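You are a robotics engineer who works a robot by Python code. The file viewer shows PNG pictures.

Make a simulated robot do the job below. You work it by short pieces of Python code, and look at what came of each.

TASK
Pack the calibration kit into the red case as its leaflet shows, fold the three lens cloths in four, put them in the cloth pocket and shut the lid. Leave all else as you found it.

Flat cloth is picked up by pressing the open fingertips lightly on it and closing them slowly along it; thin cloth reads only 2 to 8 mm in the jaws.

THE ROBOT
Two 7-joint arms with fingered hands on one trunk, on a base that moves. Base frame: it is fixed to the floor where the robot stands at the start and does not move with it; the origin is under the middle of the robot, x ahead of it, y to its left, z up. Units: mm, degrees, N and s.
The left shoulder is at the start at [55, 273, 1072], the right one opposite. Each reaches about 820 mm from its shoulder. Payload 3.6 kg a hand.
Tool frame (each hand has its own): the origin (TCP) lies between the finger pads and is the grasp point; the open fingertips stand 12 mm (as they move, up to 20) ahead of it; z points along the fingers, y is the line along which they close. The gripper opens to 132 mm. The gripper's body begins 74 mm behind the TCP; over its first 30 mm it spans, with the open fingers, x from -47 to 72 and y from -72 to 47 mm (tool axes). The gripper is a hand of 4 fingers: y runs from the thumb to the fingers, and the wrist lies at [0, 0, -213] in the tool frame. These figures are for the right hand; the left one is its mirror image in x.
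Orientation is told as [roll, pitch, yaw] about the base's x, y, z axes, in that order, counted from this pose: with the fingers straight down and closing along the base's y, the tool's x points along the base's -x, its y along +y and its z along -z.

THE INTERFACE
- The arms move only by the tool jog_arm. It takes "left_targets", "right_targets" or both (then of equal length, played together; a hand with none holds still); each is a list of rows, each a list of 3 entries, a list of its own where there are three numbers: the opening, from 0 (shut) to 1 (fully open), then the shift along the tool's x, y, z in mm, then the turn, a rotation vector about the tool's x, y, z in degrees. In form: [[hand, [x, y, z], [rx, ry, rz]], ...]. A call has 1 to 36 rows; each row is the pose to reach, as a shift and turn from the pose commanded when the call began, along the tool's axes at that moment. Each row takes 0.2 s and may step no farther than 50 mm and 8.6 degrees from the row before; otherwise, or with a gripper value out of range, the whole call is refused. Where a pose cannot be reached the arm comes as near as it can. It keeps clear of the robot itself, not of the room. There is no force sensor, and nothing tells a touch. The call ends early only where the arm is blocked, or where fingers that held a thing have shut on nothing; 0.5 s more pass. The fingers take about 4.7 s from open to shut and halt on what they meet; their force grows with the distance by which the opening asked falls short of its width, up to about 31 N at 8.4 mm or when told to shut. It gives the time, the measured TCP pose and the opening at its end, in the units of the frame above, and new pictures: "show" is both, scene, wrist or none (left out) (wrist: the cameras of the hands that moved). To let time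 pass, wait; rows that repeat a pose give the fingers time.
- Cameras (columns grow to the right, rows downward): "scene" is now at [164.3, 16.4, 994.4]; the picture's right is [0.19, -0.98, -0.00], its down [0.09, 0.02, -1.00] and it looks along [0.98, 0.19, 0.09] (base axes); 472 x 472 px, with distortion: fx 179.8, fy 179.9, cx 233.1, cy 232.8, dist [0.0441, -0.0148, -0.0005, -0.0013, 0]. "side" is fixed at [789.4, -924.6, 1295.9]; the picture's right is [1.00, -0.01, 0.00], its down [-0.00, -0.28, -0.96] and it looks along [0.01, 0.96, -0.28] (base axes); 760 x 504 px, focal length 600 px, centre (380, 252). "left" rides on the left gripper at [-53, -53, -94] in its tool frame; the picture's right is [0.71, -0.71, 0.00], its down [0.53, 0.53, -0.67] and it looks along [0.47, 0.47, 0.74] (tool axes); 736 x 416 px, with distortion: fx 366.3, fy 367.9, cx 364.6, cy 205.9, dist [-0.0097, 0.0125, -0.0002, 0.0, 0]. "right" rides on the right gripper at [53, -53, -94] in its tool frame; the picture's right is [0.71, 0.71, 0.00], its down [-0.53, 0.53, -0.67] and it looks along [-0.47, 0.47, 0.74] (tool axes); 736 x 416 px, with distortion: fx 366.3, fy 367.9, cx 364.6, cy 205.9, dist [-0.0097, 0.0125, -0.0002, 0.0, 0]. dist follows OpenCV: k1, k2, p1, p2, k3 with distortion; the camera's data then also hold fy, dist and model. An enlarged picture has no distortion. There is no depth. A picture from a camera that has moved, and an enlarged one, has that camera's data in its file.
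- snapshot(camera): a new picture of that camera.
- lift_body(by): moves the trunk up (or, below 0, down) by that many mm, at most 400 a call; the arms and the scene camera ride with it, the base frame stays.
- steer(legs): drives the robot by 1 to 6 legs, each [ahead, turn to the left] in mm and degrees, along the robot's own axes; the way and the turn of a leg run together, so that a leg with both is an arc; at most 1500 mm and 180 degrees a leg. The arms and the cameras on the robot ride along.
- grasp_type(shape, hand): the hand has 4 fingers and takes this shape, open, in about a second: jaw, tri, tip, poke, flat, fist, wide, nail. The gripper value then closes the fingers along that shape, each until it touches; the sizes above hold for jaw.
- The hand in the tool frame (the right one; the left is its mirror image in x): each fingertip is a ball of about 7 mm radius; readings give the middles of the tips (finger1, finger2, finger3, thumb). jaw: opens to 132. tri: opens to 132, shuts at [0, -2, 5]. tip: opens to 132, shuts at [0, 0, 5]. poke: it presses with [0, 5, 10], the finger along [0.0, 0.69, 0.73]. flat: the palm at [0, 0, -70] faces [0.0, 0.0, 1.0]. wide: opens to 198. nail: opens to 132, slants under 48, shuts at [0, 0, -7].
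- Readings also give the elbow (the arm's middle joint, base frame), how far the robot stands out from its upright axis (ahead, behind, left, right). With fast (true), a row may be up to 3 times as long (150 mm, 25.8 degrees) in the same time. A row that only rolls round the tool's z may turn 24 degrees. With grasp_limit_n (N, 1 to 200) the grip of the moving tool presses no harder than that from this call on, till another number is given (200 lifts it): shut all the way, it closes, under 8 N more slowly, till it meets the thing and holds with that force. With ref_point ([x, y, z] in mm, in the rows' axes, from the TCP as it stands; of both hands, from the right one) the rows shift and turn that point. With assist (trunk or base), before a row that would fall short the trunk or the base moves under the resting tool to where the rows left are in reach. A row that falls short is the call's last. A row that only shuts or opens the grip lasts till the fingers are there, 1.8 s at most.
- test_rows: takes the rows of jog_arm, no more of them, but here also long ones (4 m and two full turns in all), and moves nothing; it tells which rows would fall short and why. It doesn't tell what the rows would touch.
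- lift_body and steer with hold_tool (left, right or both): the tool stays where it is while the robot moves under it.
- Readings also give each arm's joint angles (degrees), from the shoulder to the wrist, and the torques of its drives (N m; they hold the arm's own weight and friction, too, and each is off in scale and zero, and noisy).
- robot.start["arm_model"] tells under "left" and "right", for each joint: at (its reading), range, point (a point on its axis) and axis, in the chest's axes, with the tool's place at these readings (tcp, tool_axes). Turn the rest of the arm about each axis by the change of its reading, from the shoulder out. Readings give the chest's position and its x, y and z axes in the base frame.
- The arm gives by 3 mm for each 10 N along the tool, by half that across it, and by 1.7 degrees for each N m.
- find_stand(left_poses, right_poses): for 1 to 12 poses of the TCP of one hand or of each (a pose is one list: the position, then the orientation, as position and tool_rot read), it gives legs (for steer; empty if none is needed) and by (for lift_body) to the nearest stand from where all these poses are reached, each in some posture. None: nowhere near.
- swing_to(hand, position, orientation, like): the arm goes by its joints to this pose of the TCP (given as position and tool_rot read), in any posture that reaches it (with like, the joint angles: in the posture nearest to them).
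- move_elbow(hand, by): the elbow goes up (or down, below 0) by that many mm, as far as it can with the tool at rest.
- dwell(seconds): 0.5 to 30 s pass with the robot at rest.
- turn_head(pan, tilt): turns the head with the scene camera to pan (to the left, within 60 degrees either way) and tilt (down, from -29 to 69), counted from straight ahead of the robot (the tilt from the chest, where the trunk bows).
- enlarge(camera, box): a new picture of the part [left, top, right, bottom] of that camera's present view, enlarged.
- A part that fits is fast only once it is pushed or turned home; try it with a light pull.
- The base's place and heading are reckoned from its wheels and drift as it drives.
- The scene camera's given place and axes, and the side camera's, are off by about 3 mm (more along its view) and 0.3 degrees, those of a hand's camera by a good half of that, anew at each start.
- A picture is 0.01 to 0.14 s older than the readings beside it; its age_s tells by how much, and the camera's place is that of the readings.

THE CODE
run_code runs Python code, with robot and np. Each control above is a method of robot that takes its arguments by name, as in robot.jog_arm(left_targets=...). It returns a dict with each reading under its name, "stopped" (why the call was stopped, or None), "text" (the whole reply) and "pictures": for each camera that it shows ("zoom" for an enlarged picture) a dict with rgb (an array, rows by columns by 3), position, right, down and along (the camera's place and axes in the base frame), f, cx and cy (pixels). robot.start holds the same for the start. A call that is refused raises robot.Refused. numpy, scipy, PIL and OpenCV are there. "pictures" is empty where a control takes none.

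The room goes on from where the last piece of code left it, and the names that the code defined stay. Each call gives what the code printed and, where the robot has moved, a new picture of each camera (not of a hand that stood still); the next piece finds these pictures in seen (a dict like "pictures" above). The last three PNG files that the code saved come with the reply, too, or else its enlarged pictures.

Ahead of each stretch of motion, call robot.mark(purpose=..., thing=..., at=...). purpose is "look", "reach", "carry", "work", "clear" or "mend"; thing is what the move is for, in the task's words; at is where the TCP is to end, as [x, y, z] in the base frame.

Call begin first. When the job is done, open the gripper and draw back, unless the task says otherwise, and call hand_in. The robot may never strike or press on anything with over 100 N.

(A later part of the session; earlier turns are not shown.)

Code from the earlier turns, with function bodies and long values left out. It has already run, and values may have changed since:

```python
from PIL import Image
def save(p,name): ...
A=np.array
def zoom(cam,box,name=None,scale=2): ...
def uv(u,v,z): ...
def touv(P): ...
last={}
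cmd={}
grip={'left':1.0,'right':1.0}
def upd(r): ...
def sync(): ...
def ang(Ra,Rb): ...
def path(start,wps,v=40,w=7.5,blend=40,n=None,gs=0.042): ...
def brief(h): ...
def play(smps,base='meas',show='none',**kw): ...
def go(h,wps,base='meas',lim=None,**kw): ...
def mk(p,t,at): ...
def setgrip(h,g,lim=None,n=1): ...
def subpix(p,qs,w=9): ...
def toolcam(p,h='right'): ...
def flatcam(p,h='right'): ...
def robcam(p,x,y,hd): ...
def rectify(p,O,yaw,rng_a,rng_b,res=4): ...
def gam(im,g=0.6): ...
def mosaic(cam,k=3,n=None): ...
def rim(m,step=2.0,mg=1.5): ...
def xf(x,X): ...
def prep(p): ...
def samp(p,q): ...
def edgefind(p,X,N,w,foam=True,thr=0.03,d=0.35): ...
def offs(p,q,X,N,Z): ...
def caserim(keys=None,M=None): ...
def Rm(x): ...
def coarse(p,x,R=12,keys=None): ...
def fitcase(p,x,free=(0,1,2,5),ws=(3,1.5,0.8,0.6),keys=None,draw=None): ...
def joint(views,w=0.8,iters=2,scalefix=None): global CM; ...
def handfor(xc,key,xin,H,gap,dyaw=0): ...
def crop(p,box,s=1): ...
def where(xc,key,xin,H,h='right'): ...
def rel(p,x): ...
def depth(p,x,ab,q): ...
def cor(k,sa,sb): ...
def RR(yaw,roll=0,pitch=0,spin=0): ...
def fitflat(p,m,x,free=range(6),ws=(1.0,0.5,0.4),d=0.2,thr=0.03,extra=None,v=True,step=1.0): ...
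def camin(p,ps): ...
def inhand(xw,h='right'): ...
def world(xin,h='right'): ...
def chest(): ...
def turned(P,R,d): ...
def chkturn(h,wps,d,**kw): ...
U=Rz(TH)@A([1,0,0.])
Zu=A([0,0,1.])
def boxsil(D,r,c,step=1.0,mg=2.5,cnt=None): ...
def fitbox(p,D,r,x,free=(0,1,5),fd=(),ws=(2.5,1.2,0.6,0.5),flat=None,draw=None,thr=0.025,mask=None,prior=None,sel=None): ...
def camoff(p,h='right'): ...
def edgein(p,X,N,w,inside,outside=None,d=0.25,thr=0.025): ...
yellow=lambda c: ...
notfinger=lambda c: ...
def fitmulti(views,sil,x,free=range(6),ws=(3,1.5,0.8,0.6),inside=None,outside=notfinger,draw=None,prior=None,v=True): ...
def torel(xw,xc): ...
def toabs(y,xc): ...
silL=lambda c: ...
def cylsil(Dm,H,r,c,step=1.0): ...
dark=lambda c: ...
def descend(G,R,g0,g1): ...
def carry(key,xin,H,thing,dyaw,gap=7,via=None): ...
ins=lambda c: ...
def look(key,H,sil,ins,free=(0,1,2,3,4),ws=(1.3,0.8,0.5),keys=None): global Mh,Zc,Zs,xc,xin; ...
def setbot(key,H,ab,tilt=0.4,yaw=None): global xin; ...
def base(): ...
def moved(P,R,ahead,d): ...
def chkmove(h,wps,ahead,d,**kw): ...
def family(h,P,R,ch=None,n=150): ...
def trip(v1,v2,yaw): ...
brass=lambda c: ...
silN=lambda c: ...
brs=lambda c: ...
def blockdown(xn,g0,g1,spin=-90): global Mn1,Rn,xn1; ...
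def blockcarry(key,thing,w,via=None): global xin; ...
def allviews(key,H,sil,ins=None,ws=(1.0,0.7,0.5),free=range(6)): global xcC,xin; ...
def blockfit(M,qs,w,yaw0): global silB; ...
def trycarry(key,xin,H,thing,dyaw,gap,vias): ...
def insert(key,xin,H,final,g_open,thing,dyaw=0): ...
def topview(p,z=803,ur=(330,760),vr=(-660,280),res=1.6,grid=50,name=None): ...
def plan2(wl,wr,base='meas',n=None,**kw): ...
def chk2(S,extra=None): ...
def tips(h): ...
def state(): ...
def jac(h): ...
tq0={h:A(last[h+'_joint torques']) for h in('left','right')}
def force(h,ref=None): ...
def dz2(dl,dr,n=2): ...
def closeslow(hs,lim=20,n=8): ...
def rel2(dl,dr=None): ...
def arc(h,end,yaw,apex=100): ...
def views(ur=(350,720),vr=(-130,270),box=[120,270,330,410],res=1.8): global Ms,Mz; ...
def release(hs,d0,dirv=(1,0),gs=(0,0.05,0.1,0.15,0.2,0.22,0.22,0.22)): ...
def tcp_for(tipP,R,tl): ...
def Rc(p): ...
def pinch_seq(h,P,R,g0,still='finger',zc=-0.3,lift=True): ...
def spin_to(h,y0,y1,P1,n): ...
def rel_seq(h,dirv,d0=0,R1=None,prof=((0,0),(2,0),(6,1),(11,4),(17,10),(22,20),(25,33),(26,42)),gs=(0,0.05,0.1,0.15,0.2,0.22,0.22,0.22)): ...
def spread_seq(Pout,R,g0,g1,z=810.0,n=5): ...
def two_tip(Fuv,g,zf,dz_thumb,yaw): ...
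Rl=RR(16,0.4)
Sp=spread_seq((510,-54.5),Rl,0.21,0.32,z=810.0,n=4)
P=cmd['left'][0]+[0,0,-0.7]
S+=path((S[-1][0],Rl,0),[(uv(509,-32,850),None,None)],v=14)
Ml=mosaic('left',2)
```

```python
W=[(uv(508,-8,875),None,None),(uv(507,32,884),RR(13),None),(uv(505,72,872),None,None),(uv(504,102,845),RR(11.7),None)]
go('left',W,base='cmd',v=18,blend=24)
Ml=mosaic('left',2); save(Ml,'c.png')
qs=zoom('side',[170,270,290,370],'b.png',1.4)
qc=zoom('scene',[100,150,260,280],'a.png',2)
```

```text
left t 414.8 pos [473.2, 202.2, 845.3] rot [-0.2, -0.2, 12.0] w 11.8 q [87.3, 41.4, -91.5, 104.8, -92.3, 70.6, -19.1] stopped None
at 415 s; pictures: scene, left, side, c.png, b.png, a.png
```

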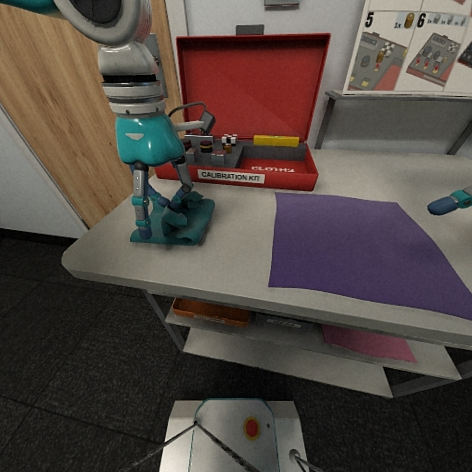

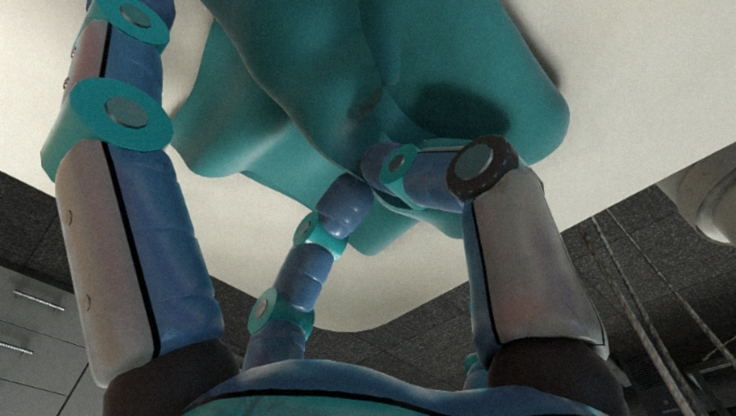

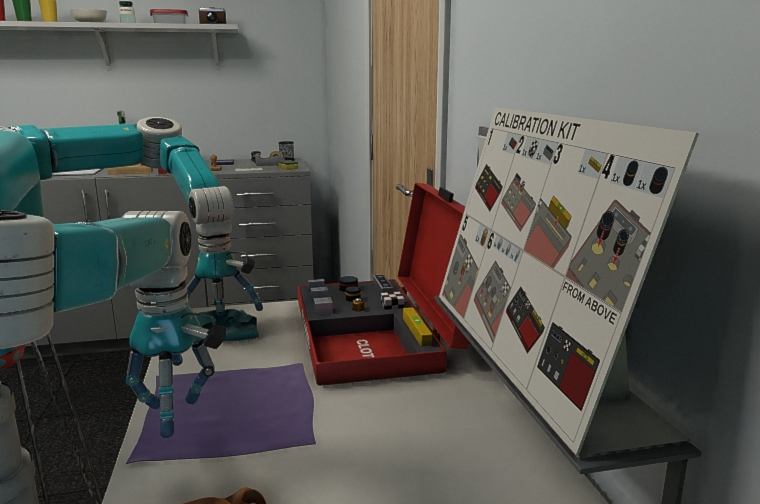

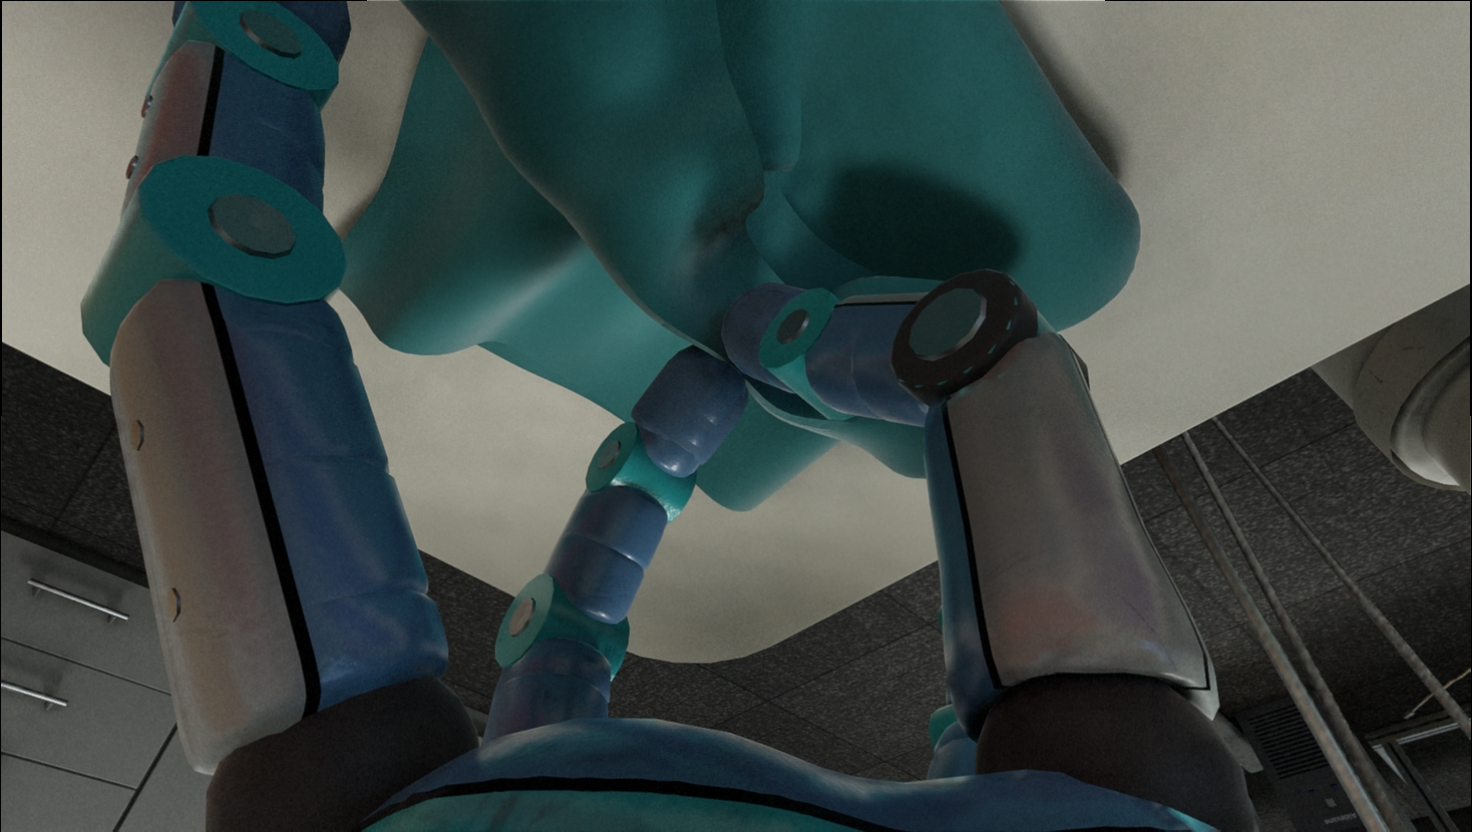

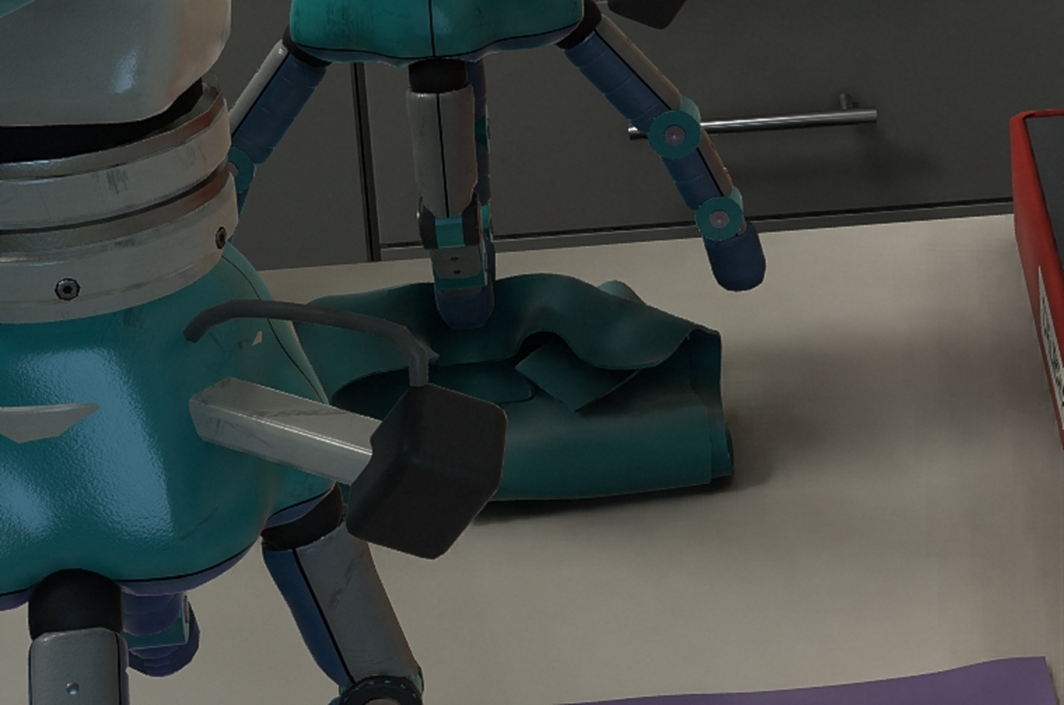

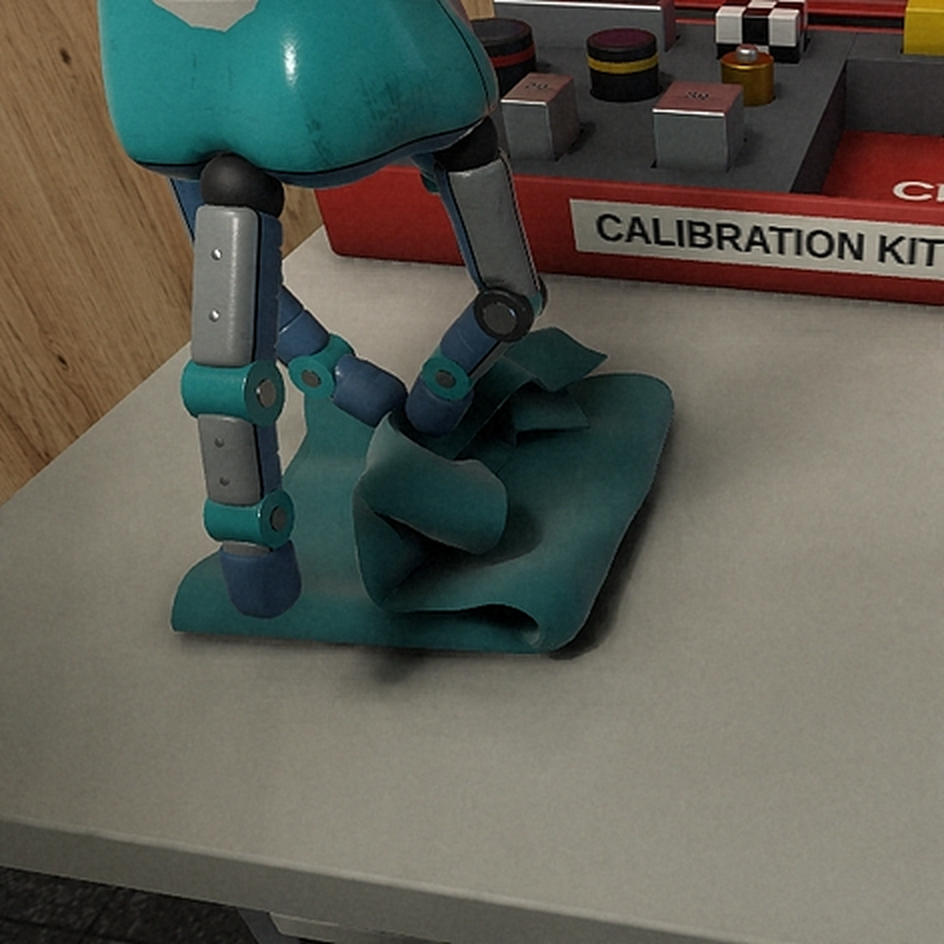

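```python
Rl=RR(11.7)
S=[(uv(504,v,z),Rl,g) for v,z,g in [(100,843,0),(100,843,0.05),(101,844,0.1),(103,846,0.15),(106,850,0.2),(108,856,0.25),(106,862,0.28),(100,866,0.28)]]
play({'left':S},'cmd'); state()
Ml=mosaic('left',2); save(Ml,'c.png')
qs=zoom('side',[170,270,290,370],'b.png',1.4)
qc=zoom('scene',[100,150,260,280],'a.png',2)
```

```text
left t 417.0 pos [473.5, 200.3, 866.1] rot [-0.1, -0.2, 11.9] w 36.4 q [89.1, 42.3, -90.0, 105.7, -90.2, 72.4, -19.1] stopped None
left uv [504.3 100.1 866.1] cmd z 866.0 w 36.4 [[-92.6, 0.8, -6.9], [-0.4, 25.2, 4.8], [96.9, -0.2, -9.8], [0.7, -24.4, 5.3]] [14.47, 3.68, 6.05, -0.5, 0.07, 0.06, 0.03]
right uv [ 469.6 -330.3  894.8] cmd z 895.0 w 28.8 [[92.5, 0.2, -6.6], [0.1, 21.7, 4.6], [-92.1, 0.2, -6.2], [-0.2, -21.7, 5.2]] [7.45, 6.34, 4.62, 0.75, -0.13, -0.14, -0.09]
at 417 s; pictures: scene, left, side, c.png, b.png, a.png
```

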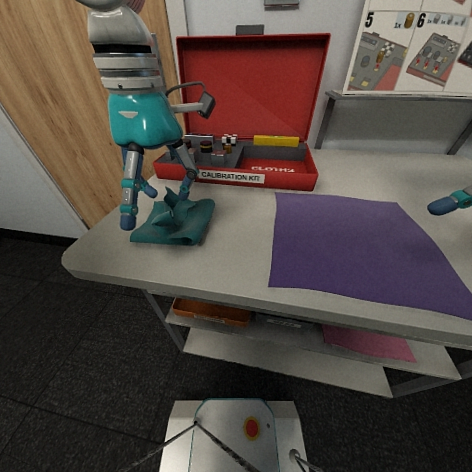

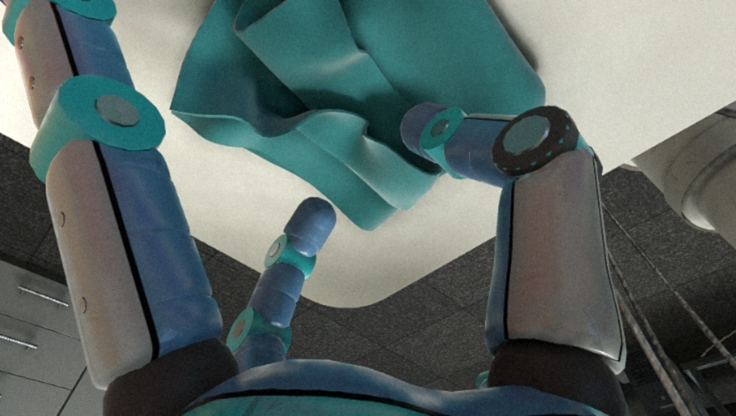

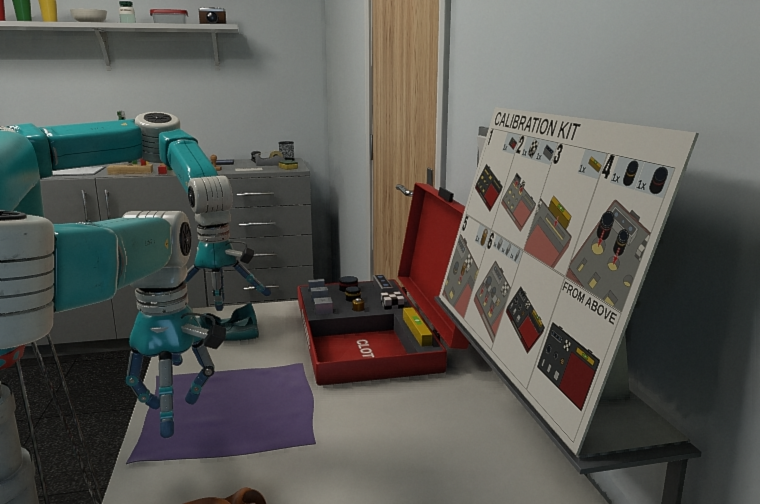

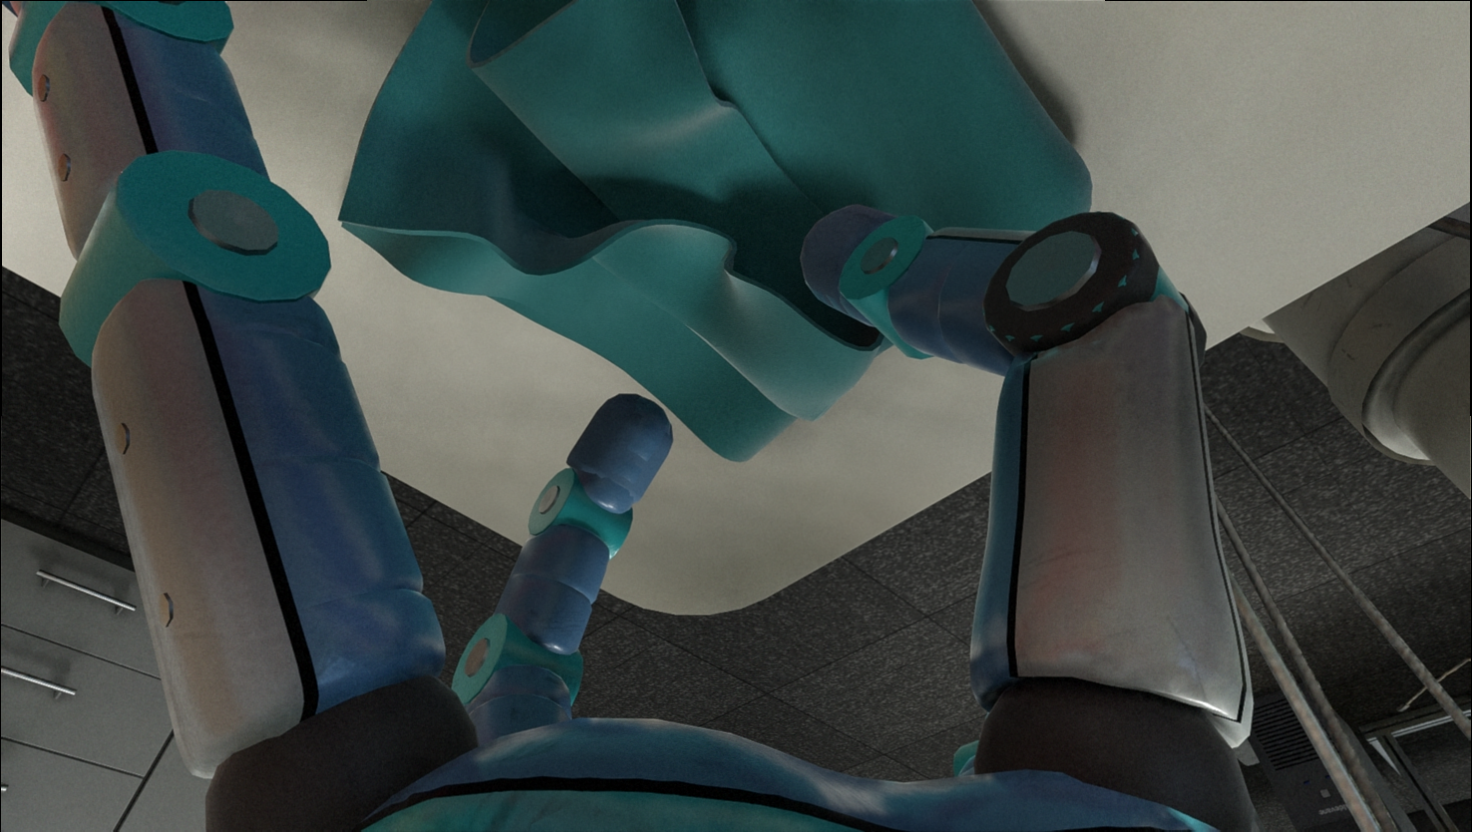

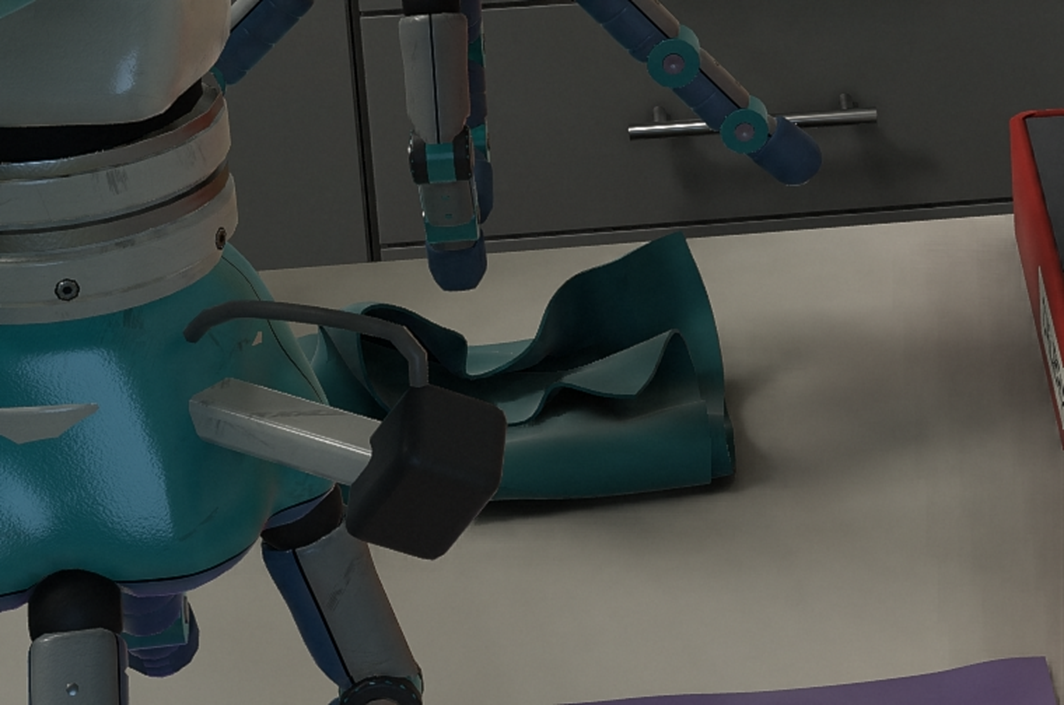

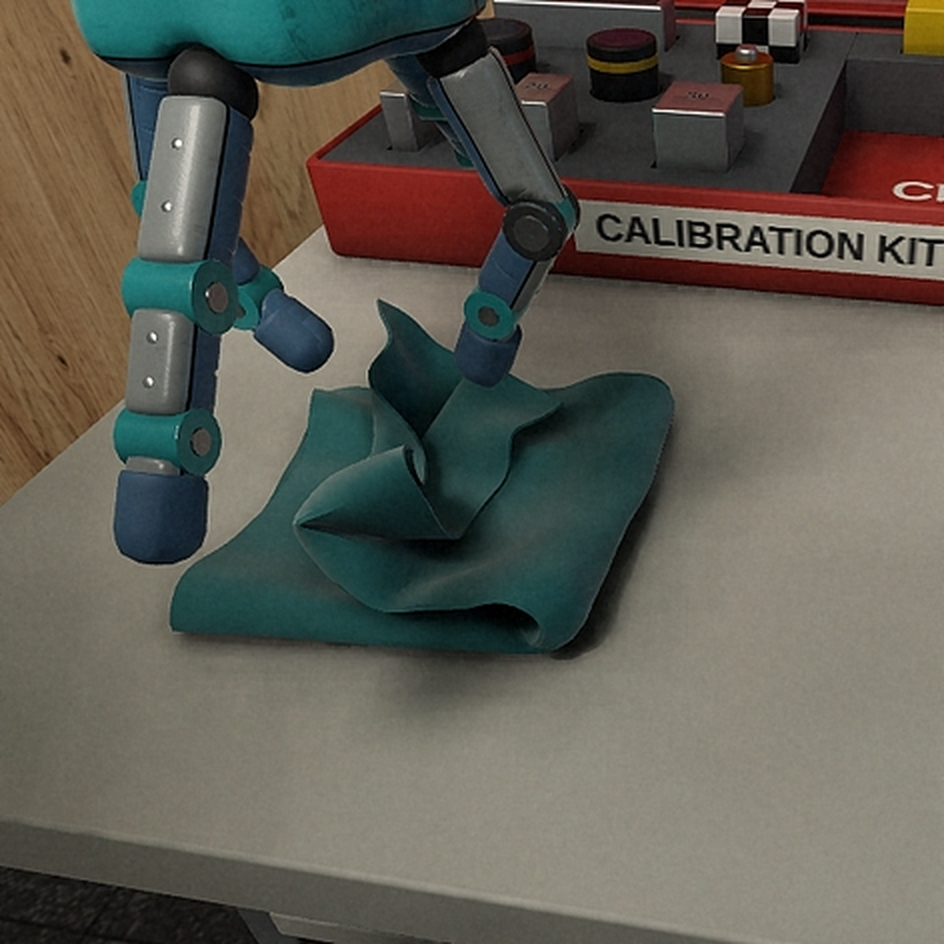

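```python
def two_tip2(Tuv,g,zt,dz_f,yaw):
    """thumb stands at Tuv (tip centre z=zt); the finger is dz_f higher"""
    sp=14+132*g; R=RR(yaw,np.degrees(np.arcsin(dz_f/sp)))
    return (uv(Tuv[0],Tuv[1],zt)-R@A([0,-sp/2,5]),R,float(g))
Tp=(506,54); yaw=11.7; g0,g1=0.16,0.76; zt=807.0
S=[two_tip2(Tp,g,zt+dz,2.5,yaw) for dz,g in ((54,0.24),(52,0.2),(48,0.16),(42,0.15),(33,0.15),(22,0.15),(12,0.16),(5,0.165),(0,0.17))]
S[0]=(S[0][0]*0.4+cmd['left'][0]*0.6,RR(yaw,1),0.24); S[1]=(S[1][0]*0.8+cmd['left'][0]*0.2,RR(yaw,2.5),0.2)
S+=[two_tip2(Tp,g,zt,d,yaw) for g,d in zip(np.linspace(0.17,g1,16)[1:],np.r_[np.linspace(3,3,11),2.5,2,1,0])]
S+=[two_tip2(Tp,g1,zt,-0.5,yaw)]
S+=[two_tip2(Tp,g1,zt+dz,0,yaw) for dz in (6,20,42,58)]
mk('work','teal lens cloth',S[-5][0])
if chk2({'left':S}):
    play({'left':S},'cmd'); state()
    Ml=mosaic('left',2); save(Ml,'c.png')
    qs=zoom('side',[170,270,290,370],'b.png',1.4)
    qc=zoom('scene',[100,150,260,280],'a.png',2)
```

```text
['every row is in reach']
left t 423.3 pos [473.6, 211.4, 870.2] rot [-0.2, 0.2, 12.0] w 100.0 q [89.4, 43.9, -90.5, 105.5, -89.0, 72.1, -21.0] stopped None
left uv [506.6 111.  870.2] cmd z 870.0 w 100.0 [[-93.2, 0.2, -5.8], [0.1, 57.0, 4.8], [95.1, -0.6, -7.8], [-0.2, -57.1, 5.1]] [14.42, 3.57, 5.96, -0.55, -0.01, 0.0, -0.01]
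right uv [ 469.7 -330.3  894.7] cmd z 895.0 w 28.8 [[92.5, 0.2, -6.6], [0.1, 21.7, 4.6], [-92.1, 0.2, -6.2], [-0.2, -21.7, 5.2]] [7.86, 6.54, 4.81, 1.09, -0.1, -0.18, -0.02]
at 423 s; pictures: scene, left, side, c.png, b.png, a.png
```

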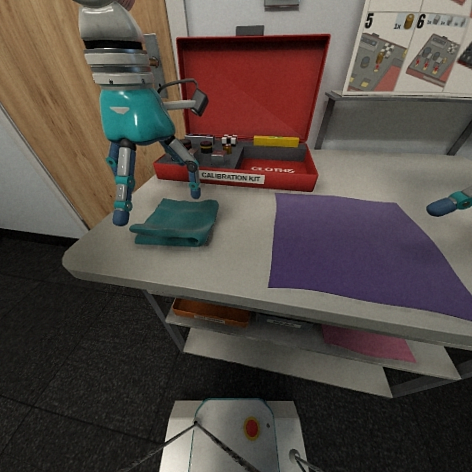

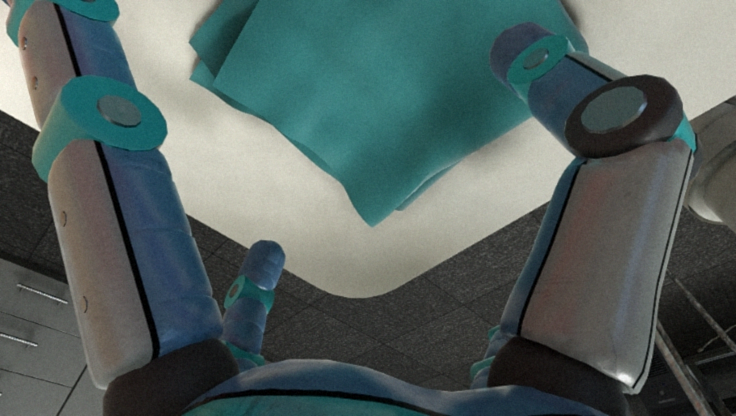

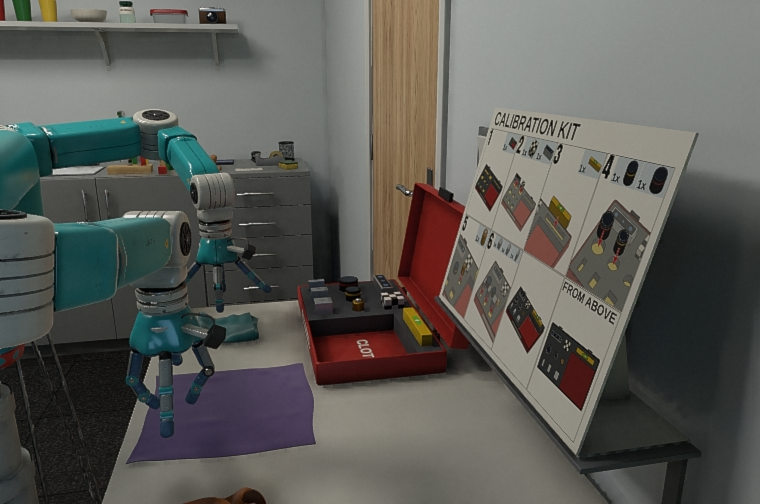

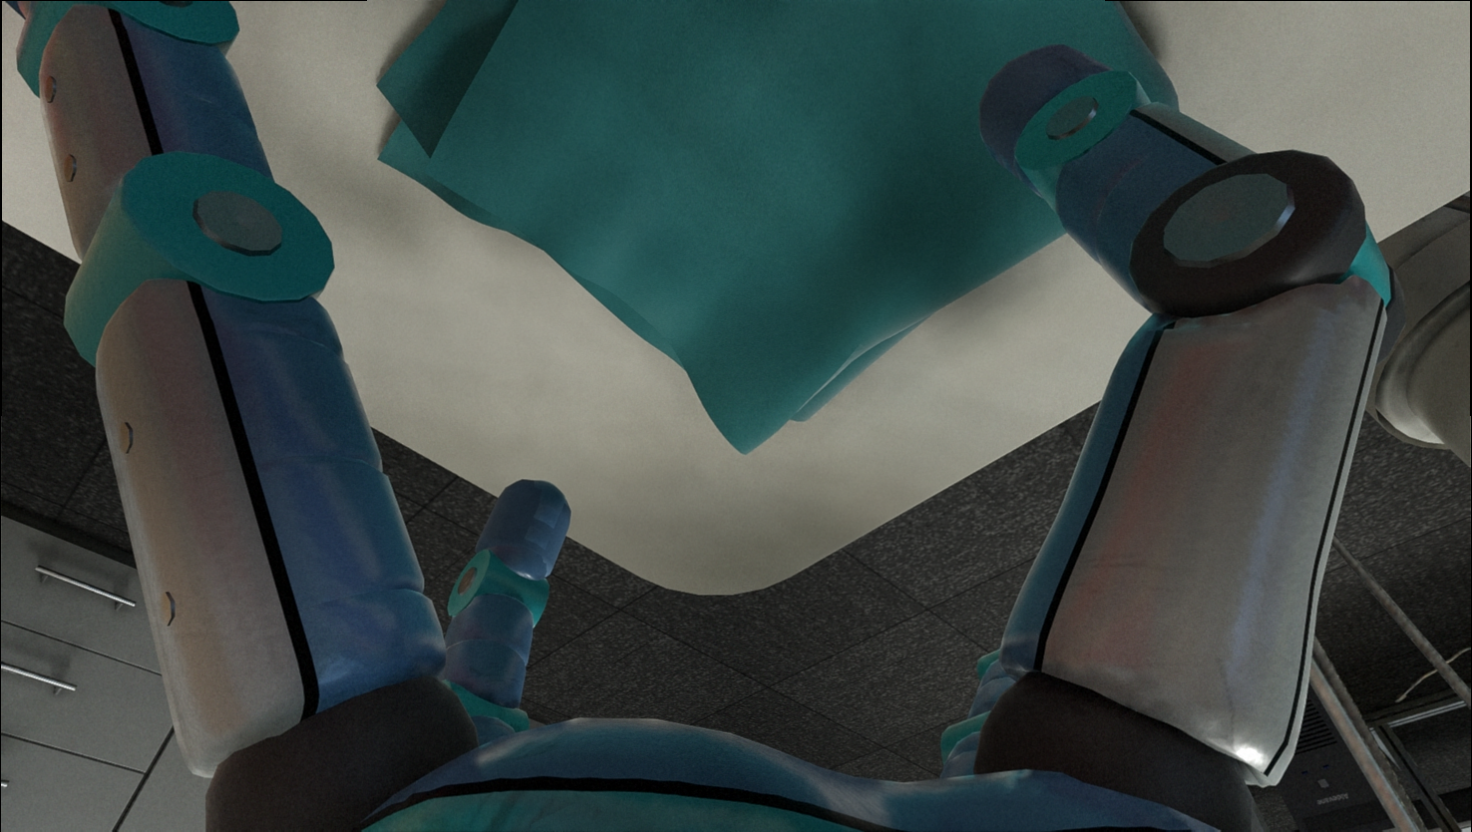

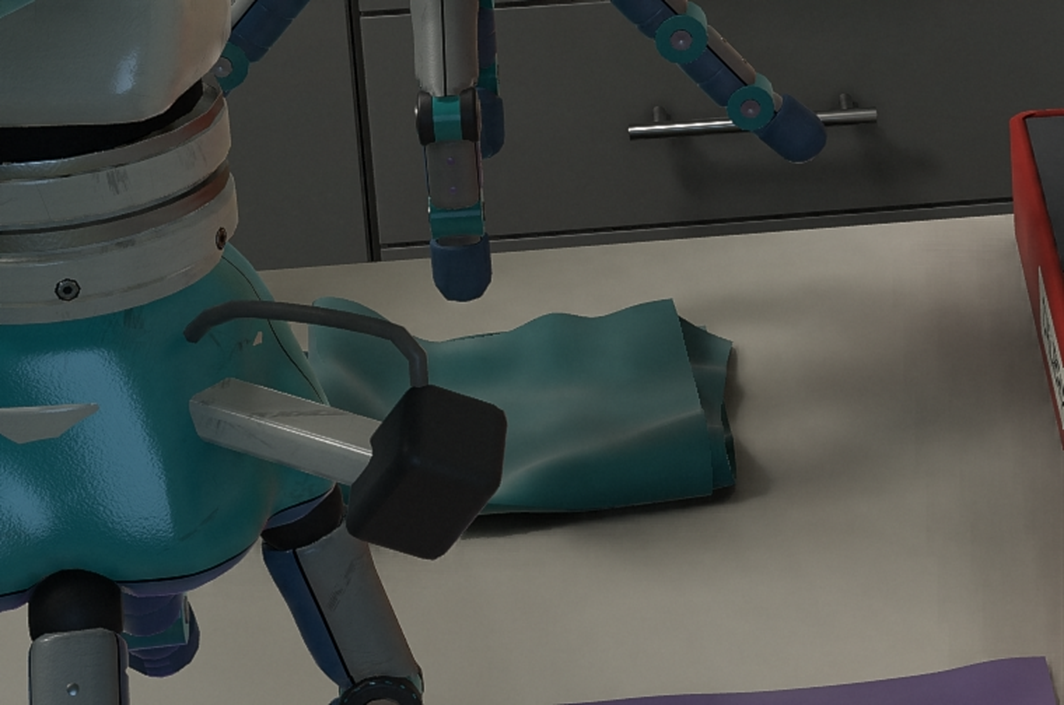

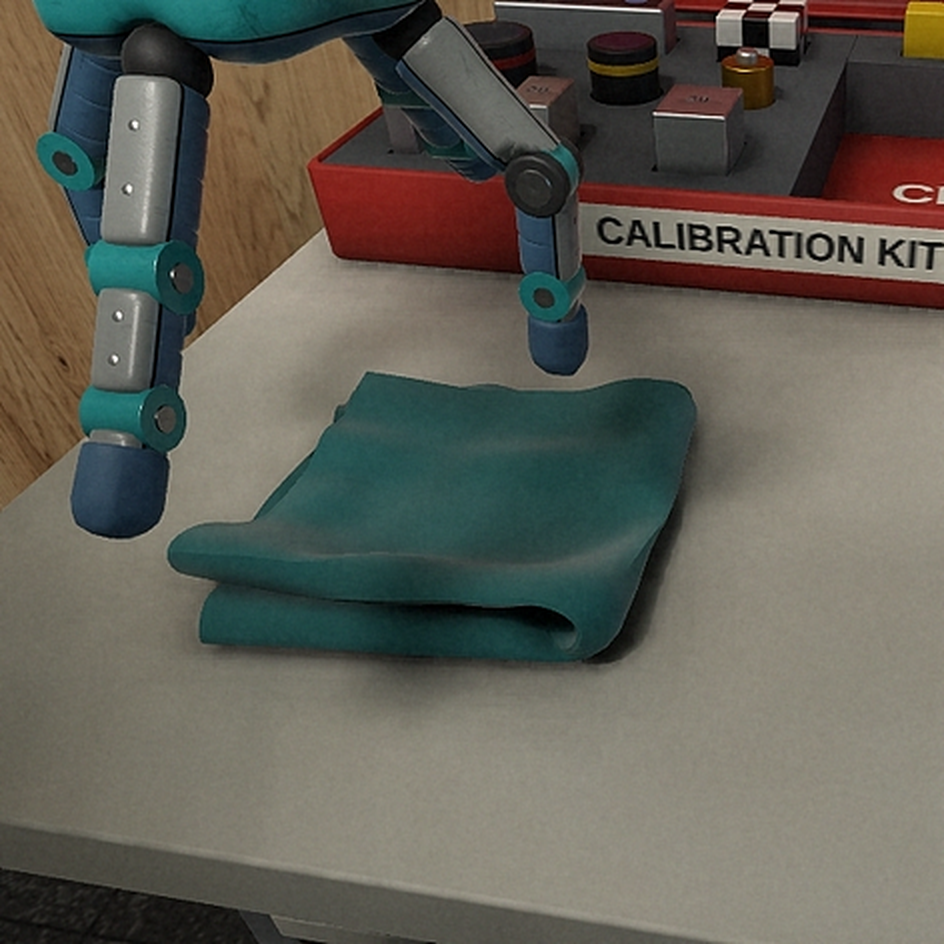

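```python
mk('reach','purple lens cloth',uv(425,-93,811))
r=upd(robot.steer(legs=[[-25,-30]])); sync(); print(r['stopped'],r['time'],base(),touv([base()[0],base()[1],0]).round()); state(); brief('left'); brief('right')
Ms=mosaic('scene',2); topview(Ms,ur=(350,720),vr=(-660,200),res=1.7,name='a.png');
```

```text
None 425.7 (102.6, -38.2, -9.4) [ 93. -58.   0.]
left uv [531.9 -95.5 870.5] cmd z 870.5 w 100.0 [[-93.2, 0.2, -5.8], [0.1, 57.0, 4.8], [95.1, -0.6, -7.8], [-0.2, -57.1, 5.1]] [13.77, 4.17, 5.84, -0.5, 0.02, -0.04, 0.0]
right uv [ 271.9 -454.3  894. ] cmd z 894.0 w 28.8 [[92.5, 0.2, -6.6], [0.1, 21.7, 4.6], [-92.1, 0.2, -6.2], [-0.2, -21.7, 5.2]] [7.65, 6.26, 4.58, 0.97, -0.08, -0.15, -0.09]
left t 425.7 pos [540.2, 14.3, 870.5] rot [-0.2, 0.2, -19.7] w 100.0 q [89.4, 43.9, -90.4, 105.5, -89.0, 72.1, -21.5] stopped None
right t 425.7 pos [358.4, -389.7, 894.0] rot [0.0, -0.2, 73.0] w 28.8 q [60.2, 83.7, -64.4, 138.8, 85.1, -80.2, -103.1] stopped None
at 426 s; pictures: scene, right, left, side, a.png
```

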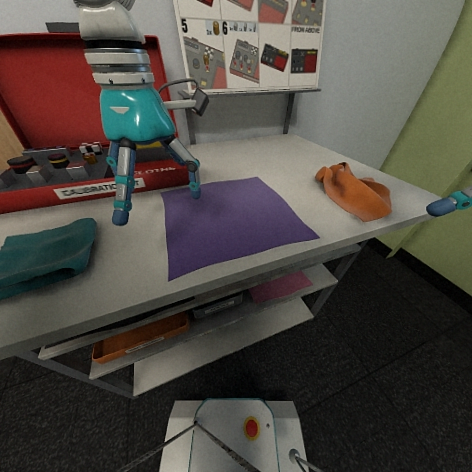

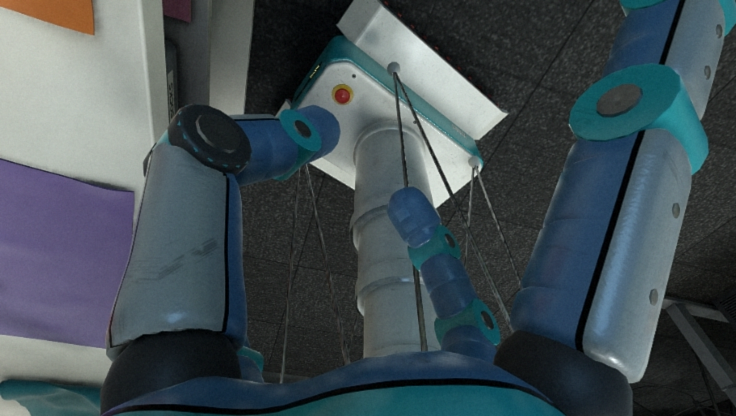

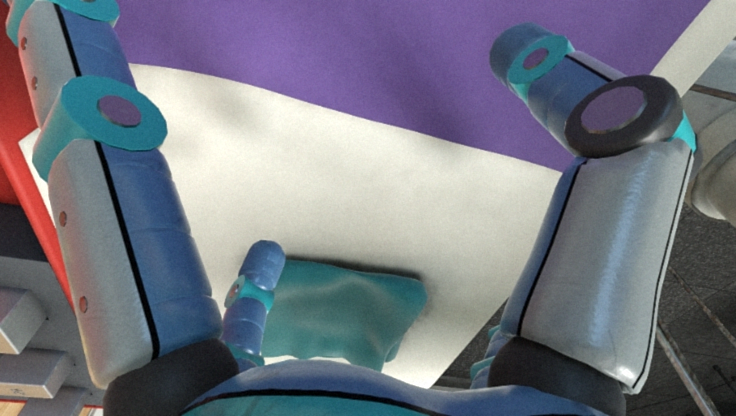

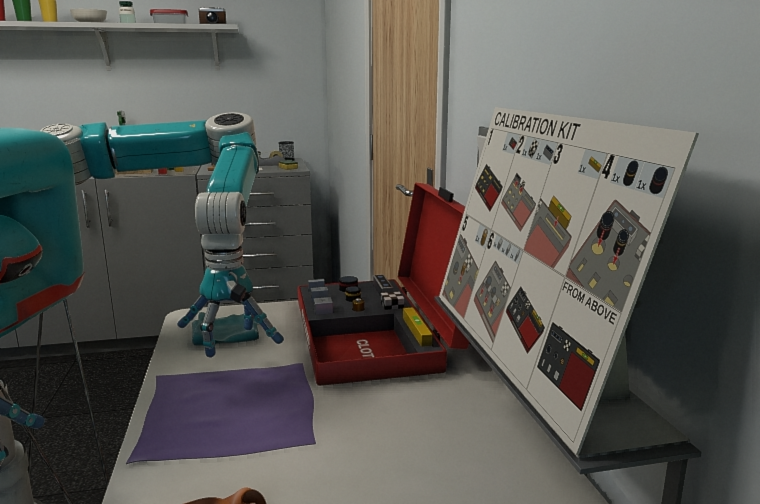

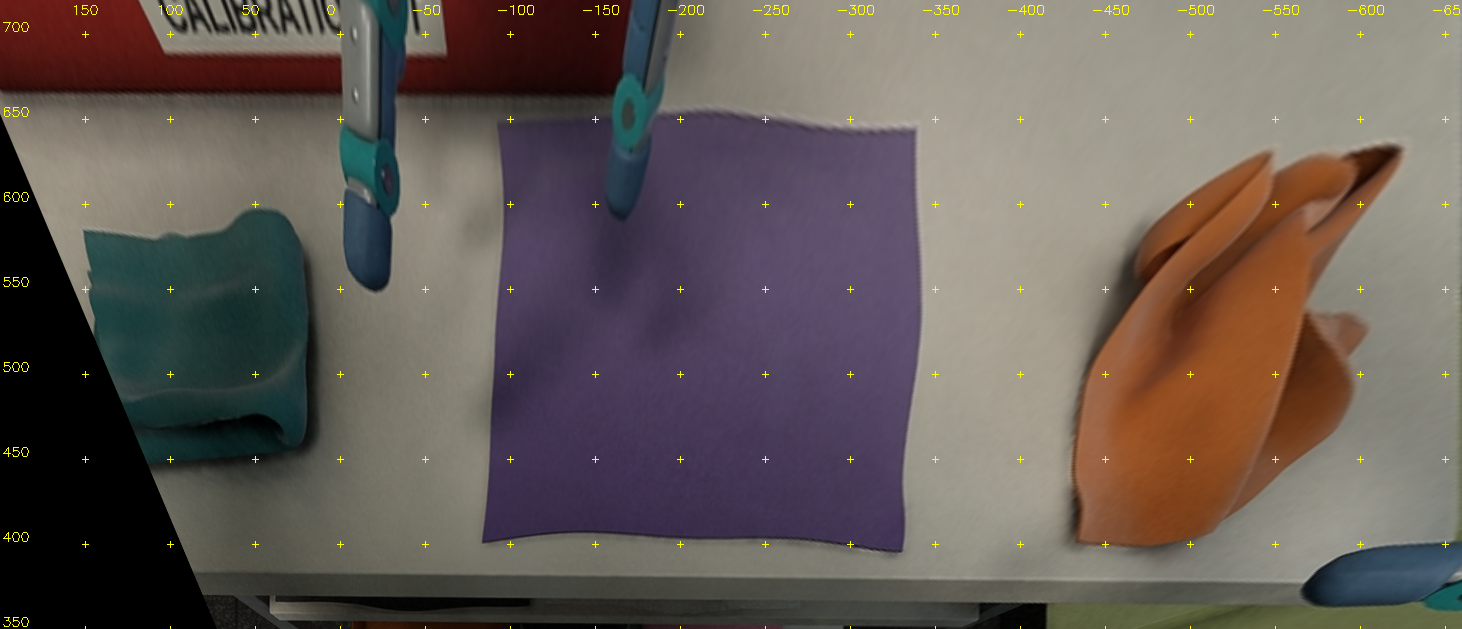

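```python
RL_,RR_=RR(-78.5,0.2),RR(101,0.0)
WL=[(uv(470,-95,862),RR(-50),0.45),(uv(422,-94,838),RL_,0.21)]
WR=[(uv(370,-370,880),None,None),(uv(419,-316,838),RR_,0.21)]
S=plan2(WL,WR,v=35,blend=40,n=15)
ex={'left':[(uv(422,-94,810),RL_,0),(uv(404,-94,896),RL_,0),(uv(450,-98,902),RL_,0),(uv(580,-100,822),RL_,0)],'right':[(uv(419,-316,810),RR_,0),(uv(401,-316,896),RR_,0),(uv(450,-320,902),RR_,0),(uv(580,-322,822),RR_,0)]}
if chk2(S,ex):
    mk('reach','purple lens cloth',uv(422,-94,811))
    play(S)
    Ml=mosaic('left',2); Mr=mosaic('right',2)
    Image.fromarray(np.hstack([topview(Ml,z=802,ur=(370,490),vr=(-150,-30),res=5,grid=20),topview(Mr,z=802,ur=(370,490),vr=(-380,-260),res=5,grid=20)])).save('a.png'); state()
```

```text
['every row is in reach']
left t 429.1 pos [432.1, -6.2, 837.5] rot [0.0, -0.1, -78.6] w 26.9 q [88.3, 36.8, -94.2, 121.2, -99.6, 70.3, -56.0] stopped None
right t 429.1 pos [474.5, -224.0, 838.2] rot [0.1, 0.0, 101.1] w 28.8 q [70.9, 41.5, -73.9, 109.8, 76.6, -85.8, -118.7] stopped None
left uv [421.9 -93.7 837.5] cmd z 838.0 w 26.9 [[-93.2, 0.2, -5.8], [0.1, 12.2, 1.7], [93.4, -0.1, -5.9], [-0.6, -15.9, 3.0]] [12.29, 3.22, 5.56, 0.33, 0.02, 0.03, 0.05]
right uv [ 419.2 -315.6  838.2] cmd z 838.0 w 28.8 [[92.5, 0.2, -6.6], [0.1, 21.7, 4.6], [-92.1, 0.2, -6.2], [-0.2, -21.7, 5.2]] [12.68, 4.43, 5.43, 1.18, 0.0, -0.22, -0.11]
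at 429 s; pictures: scene, right, left, side, a.png
```

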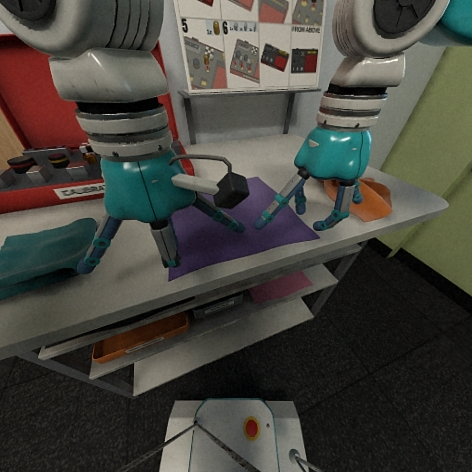

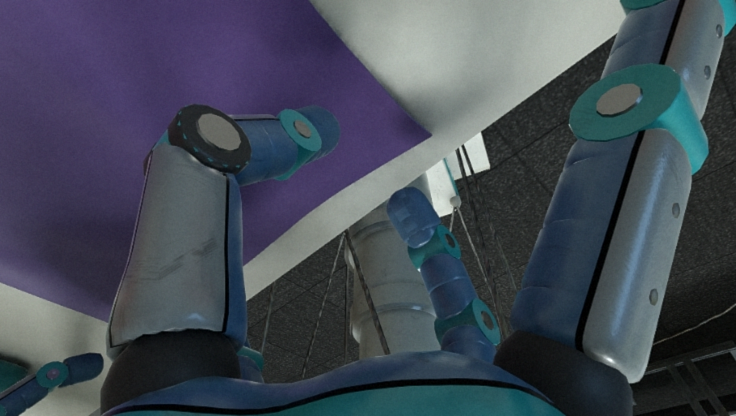

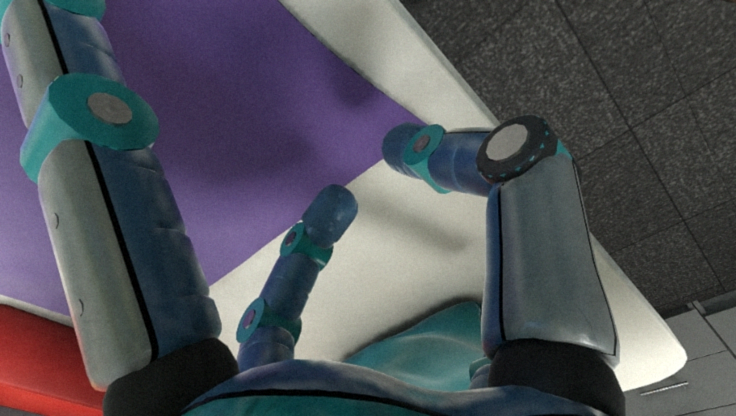

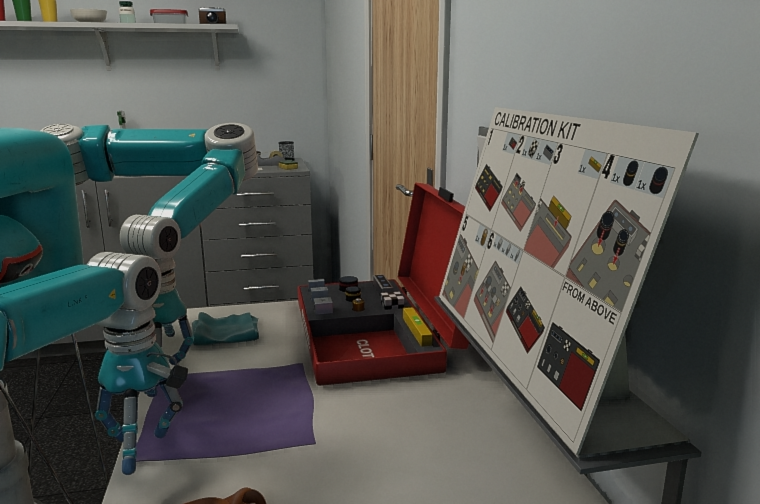

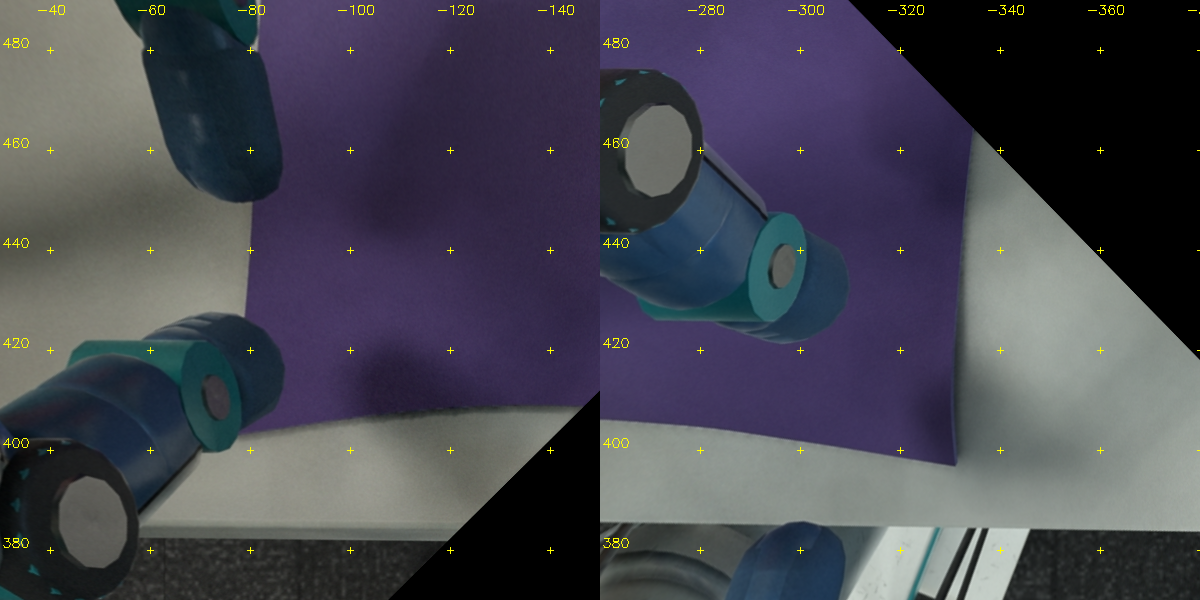

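```python
PL,PR=uv(428,-92.5,810.5),uv(422,-318,809.8)
tq0['left']=A(last['left_joint torques']); tq0['right']=A(last['right_joint torques'])
S={'left':[(PL+Zu*dz+U*du,RL_,g) for dz,du,g in ((22,-3,0.235),(14,0,0.235),(8,0,0.235),(3,0,0.235),(0,0,0.235))],'right':[(PR+Zu*dz+U*du,RR_,g) for dz,du,g in ((22,-1,0.21),(14,0,0.21),(8,0,0.21),(3,0,0.21),(0,0,0.21))]}
grip['right']=0.21
play(S,'cmd'); state(); print(force('left'),force('right')); print([touv(t).round(1) for t in tips('left')],[touv(t).round(1) for t in tips('right')])
```

```text
left t 430.6 pos [437.2, -3.9, 813.1] rot [0.1, -0.2, -78.6] w 31.9 q [86.3, 35.8, -97.0, 118.8, -102.7, 68.0, -56.7] stopped None
right t 430.6 pos [478.3, -225.2, 812.5] rot [-0.2, 0.1, 101.1] w 29.7 q [68.7, 40.2, -75.7, 107.2, 73.5, -83.5, -120.0] stopped None
left uv [427.3 -92.5 813.1] cmd z 810.5 w 31.9 [[-90.4, -0.2, -3.8], [-0.1, 22.6, 4.8], [93.4, -0.1, -5.9], [-0.1, -21.7, 5.3]] [10.79, 2.48, 3.81, 0.65, 0.11, -0.17, 0.01]
right uv [ 422.7 -317.5  812.5] cmd z 809.8 w 29.7 [[92.5, 0.2, -6.6], [0.1, 21.7, 4.6], [-92.1, 0.2, -6.2], [0.4, -19.8, 4.4]] [10.0, 3.85, 3.2, 2.12, -0.07, -0.06, -0.07]
[ 1.2  -0.2   5.02] [ 2.79 -0.36  5.16]
[array([ 426.6, -182.9,  817.2]), array([449.9, -92.7, 808.3]), array([427.7,   0.9, 818.7]), array([405.6, -92.5, 807.8])] [array([ 421.5, -410. ,  819.3]), array([ 401. , -317.4,  807.8]), array([ 423.4, -225.4,  818.5]), array([ 442.5, -318.1,  808.2])]
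at 431 s; pictures: scene, right, left, side
```

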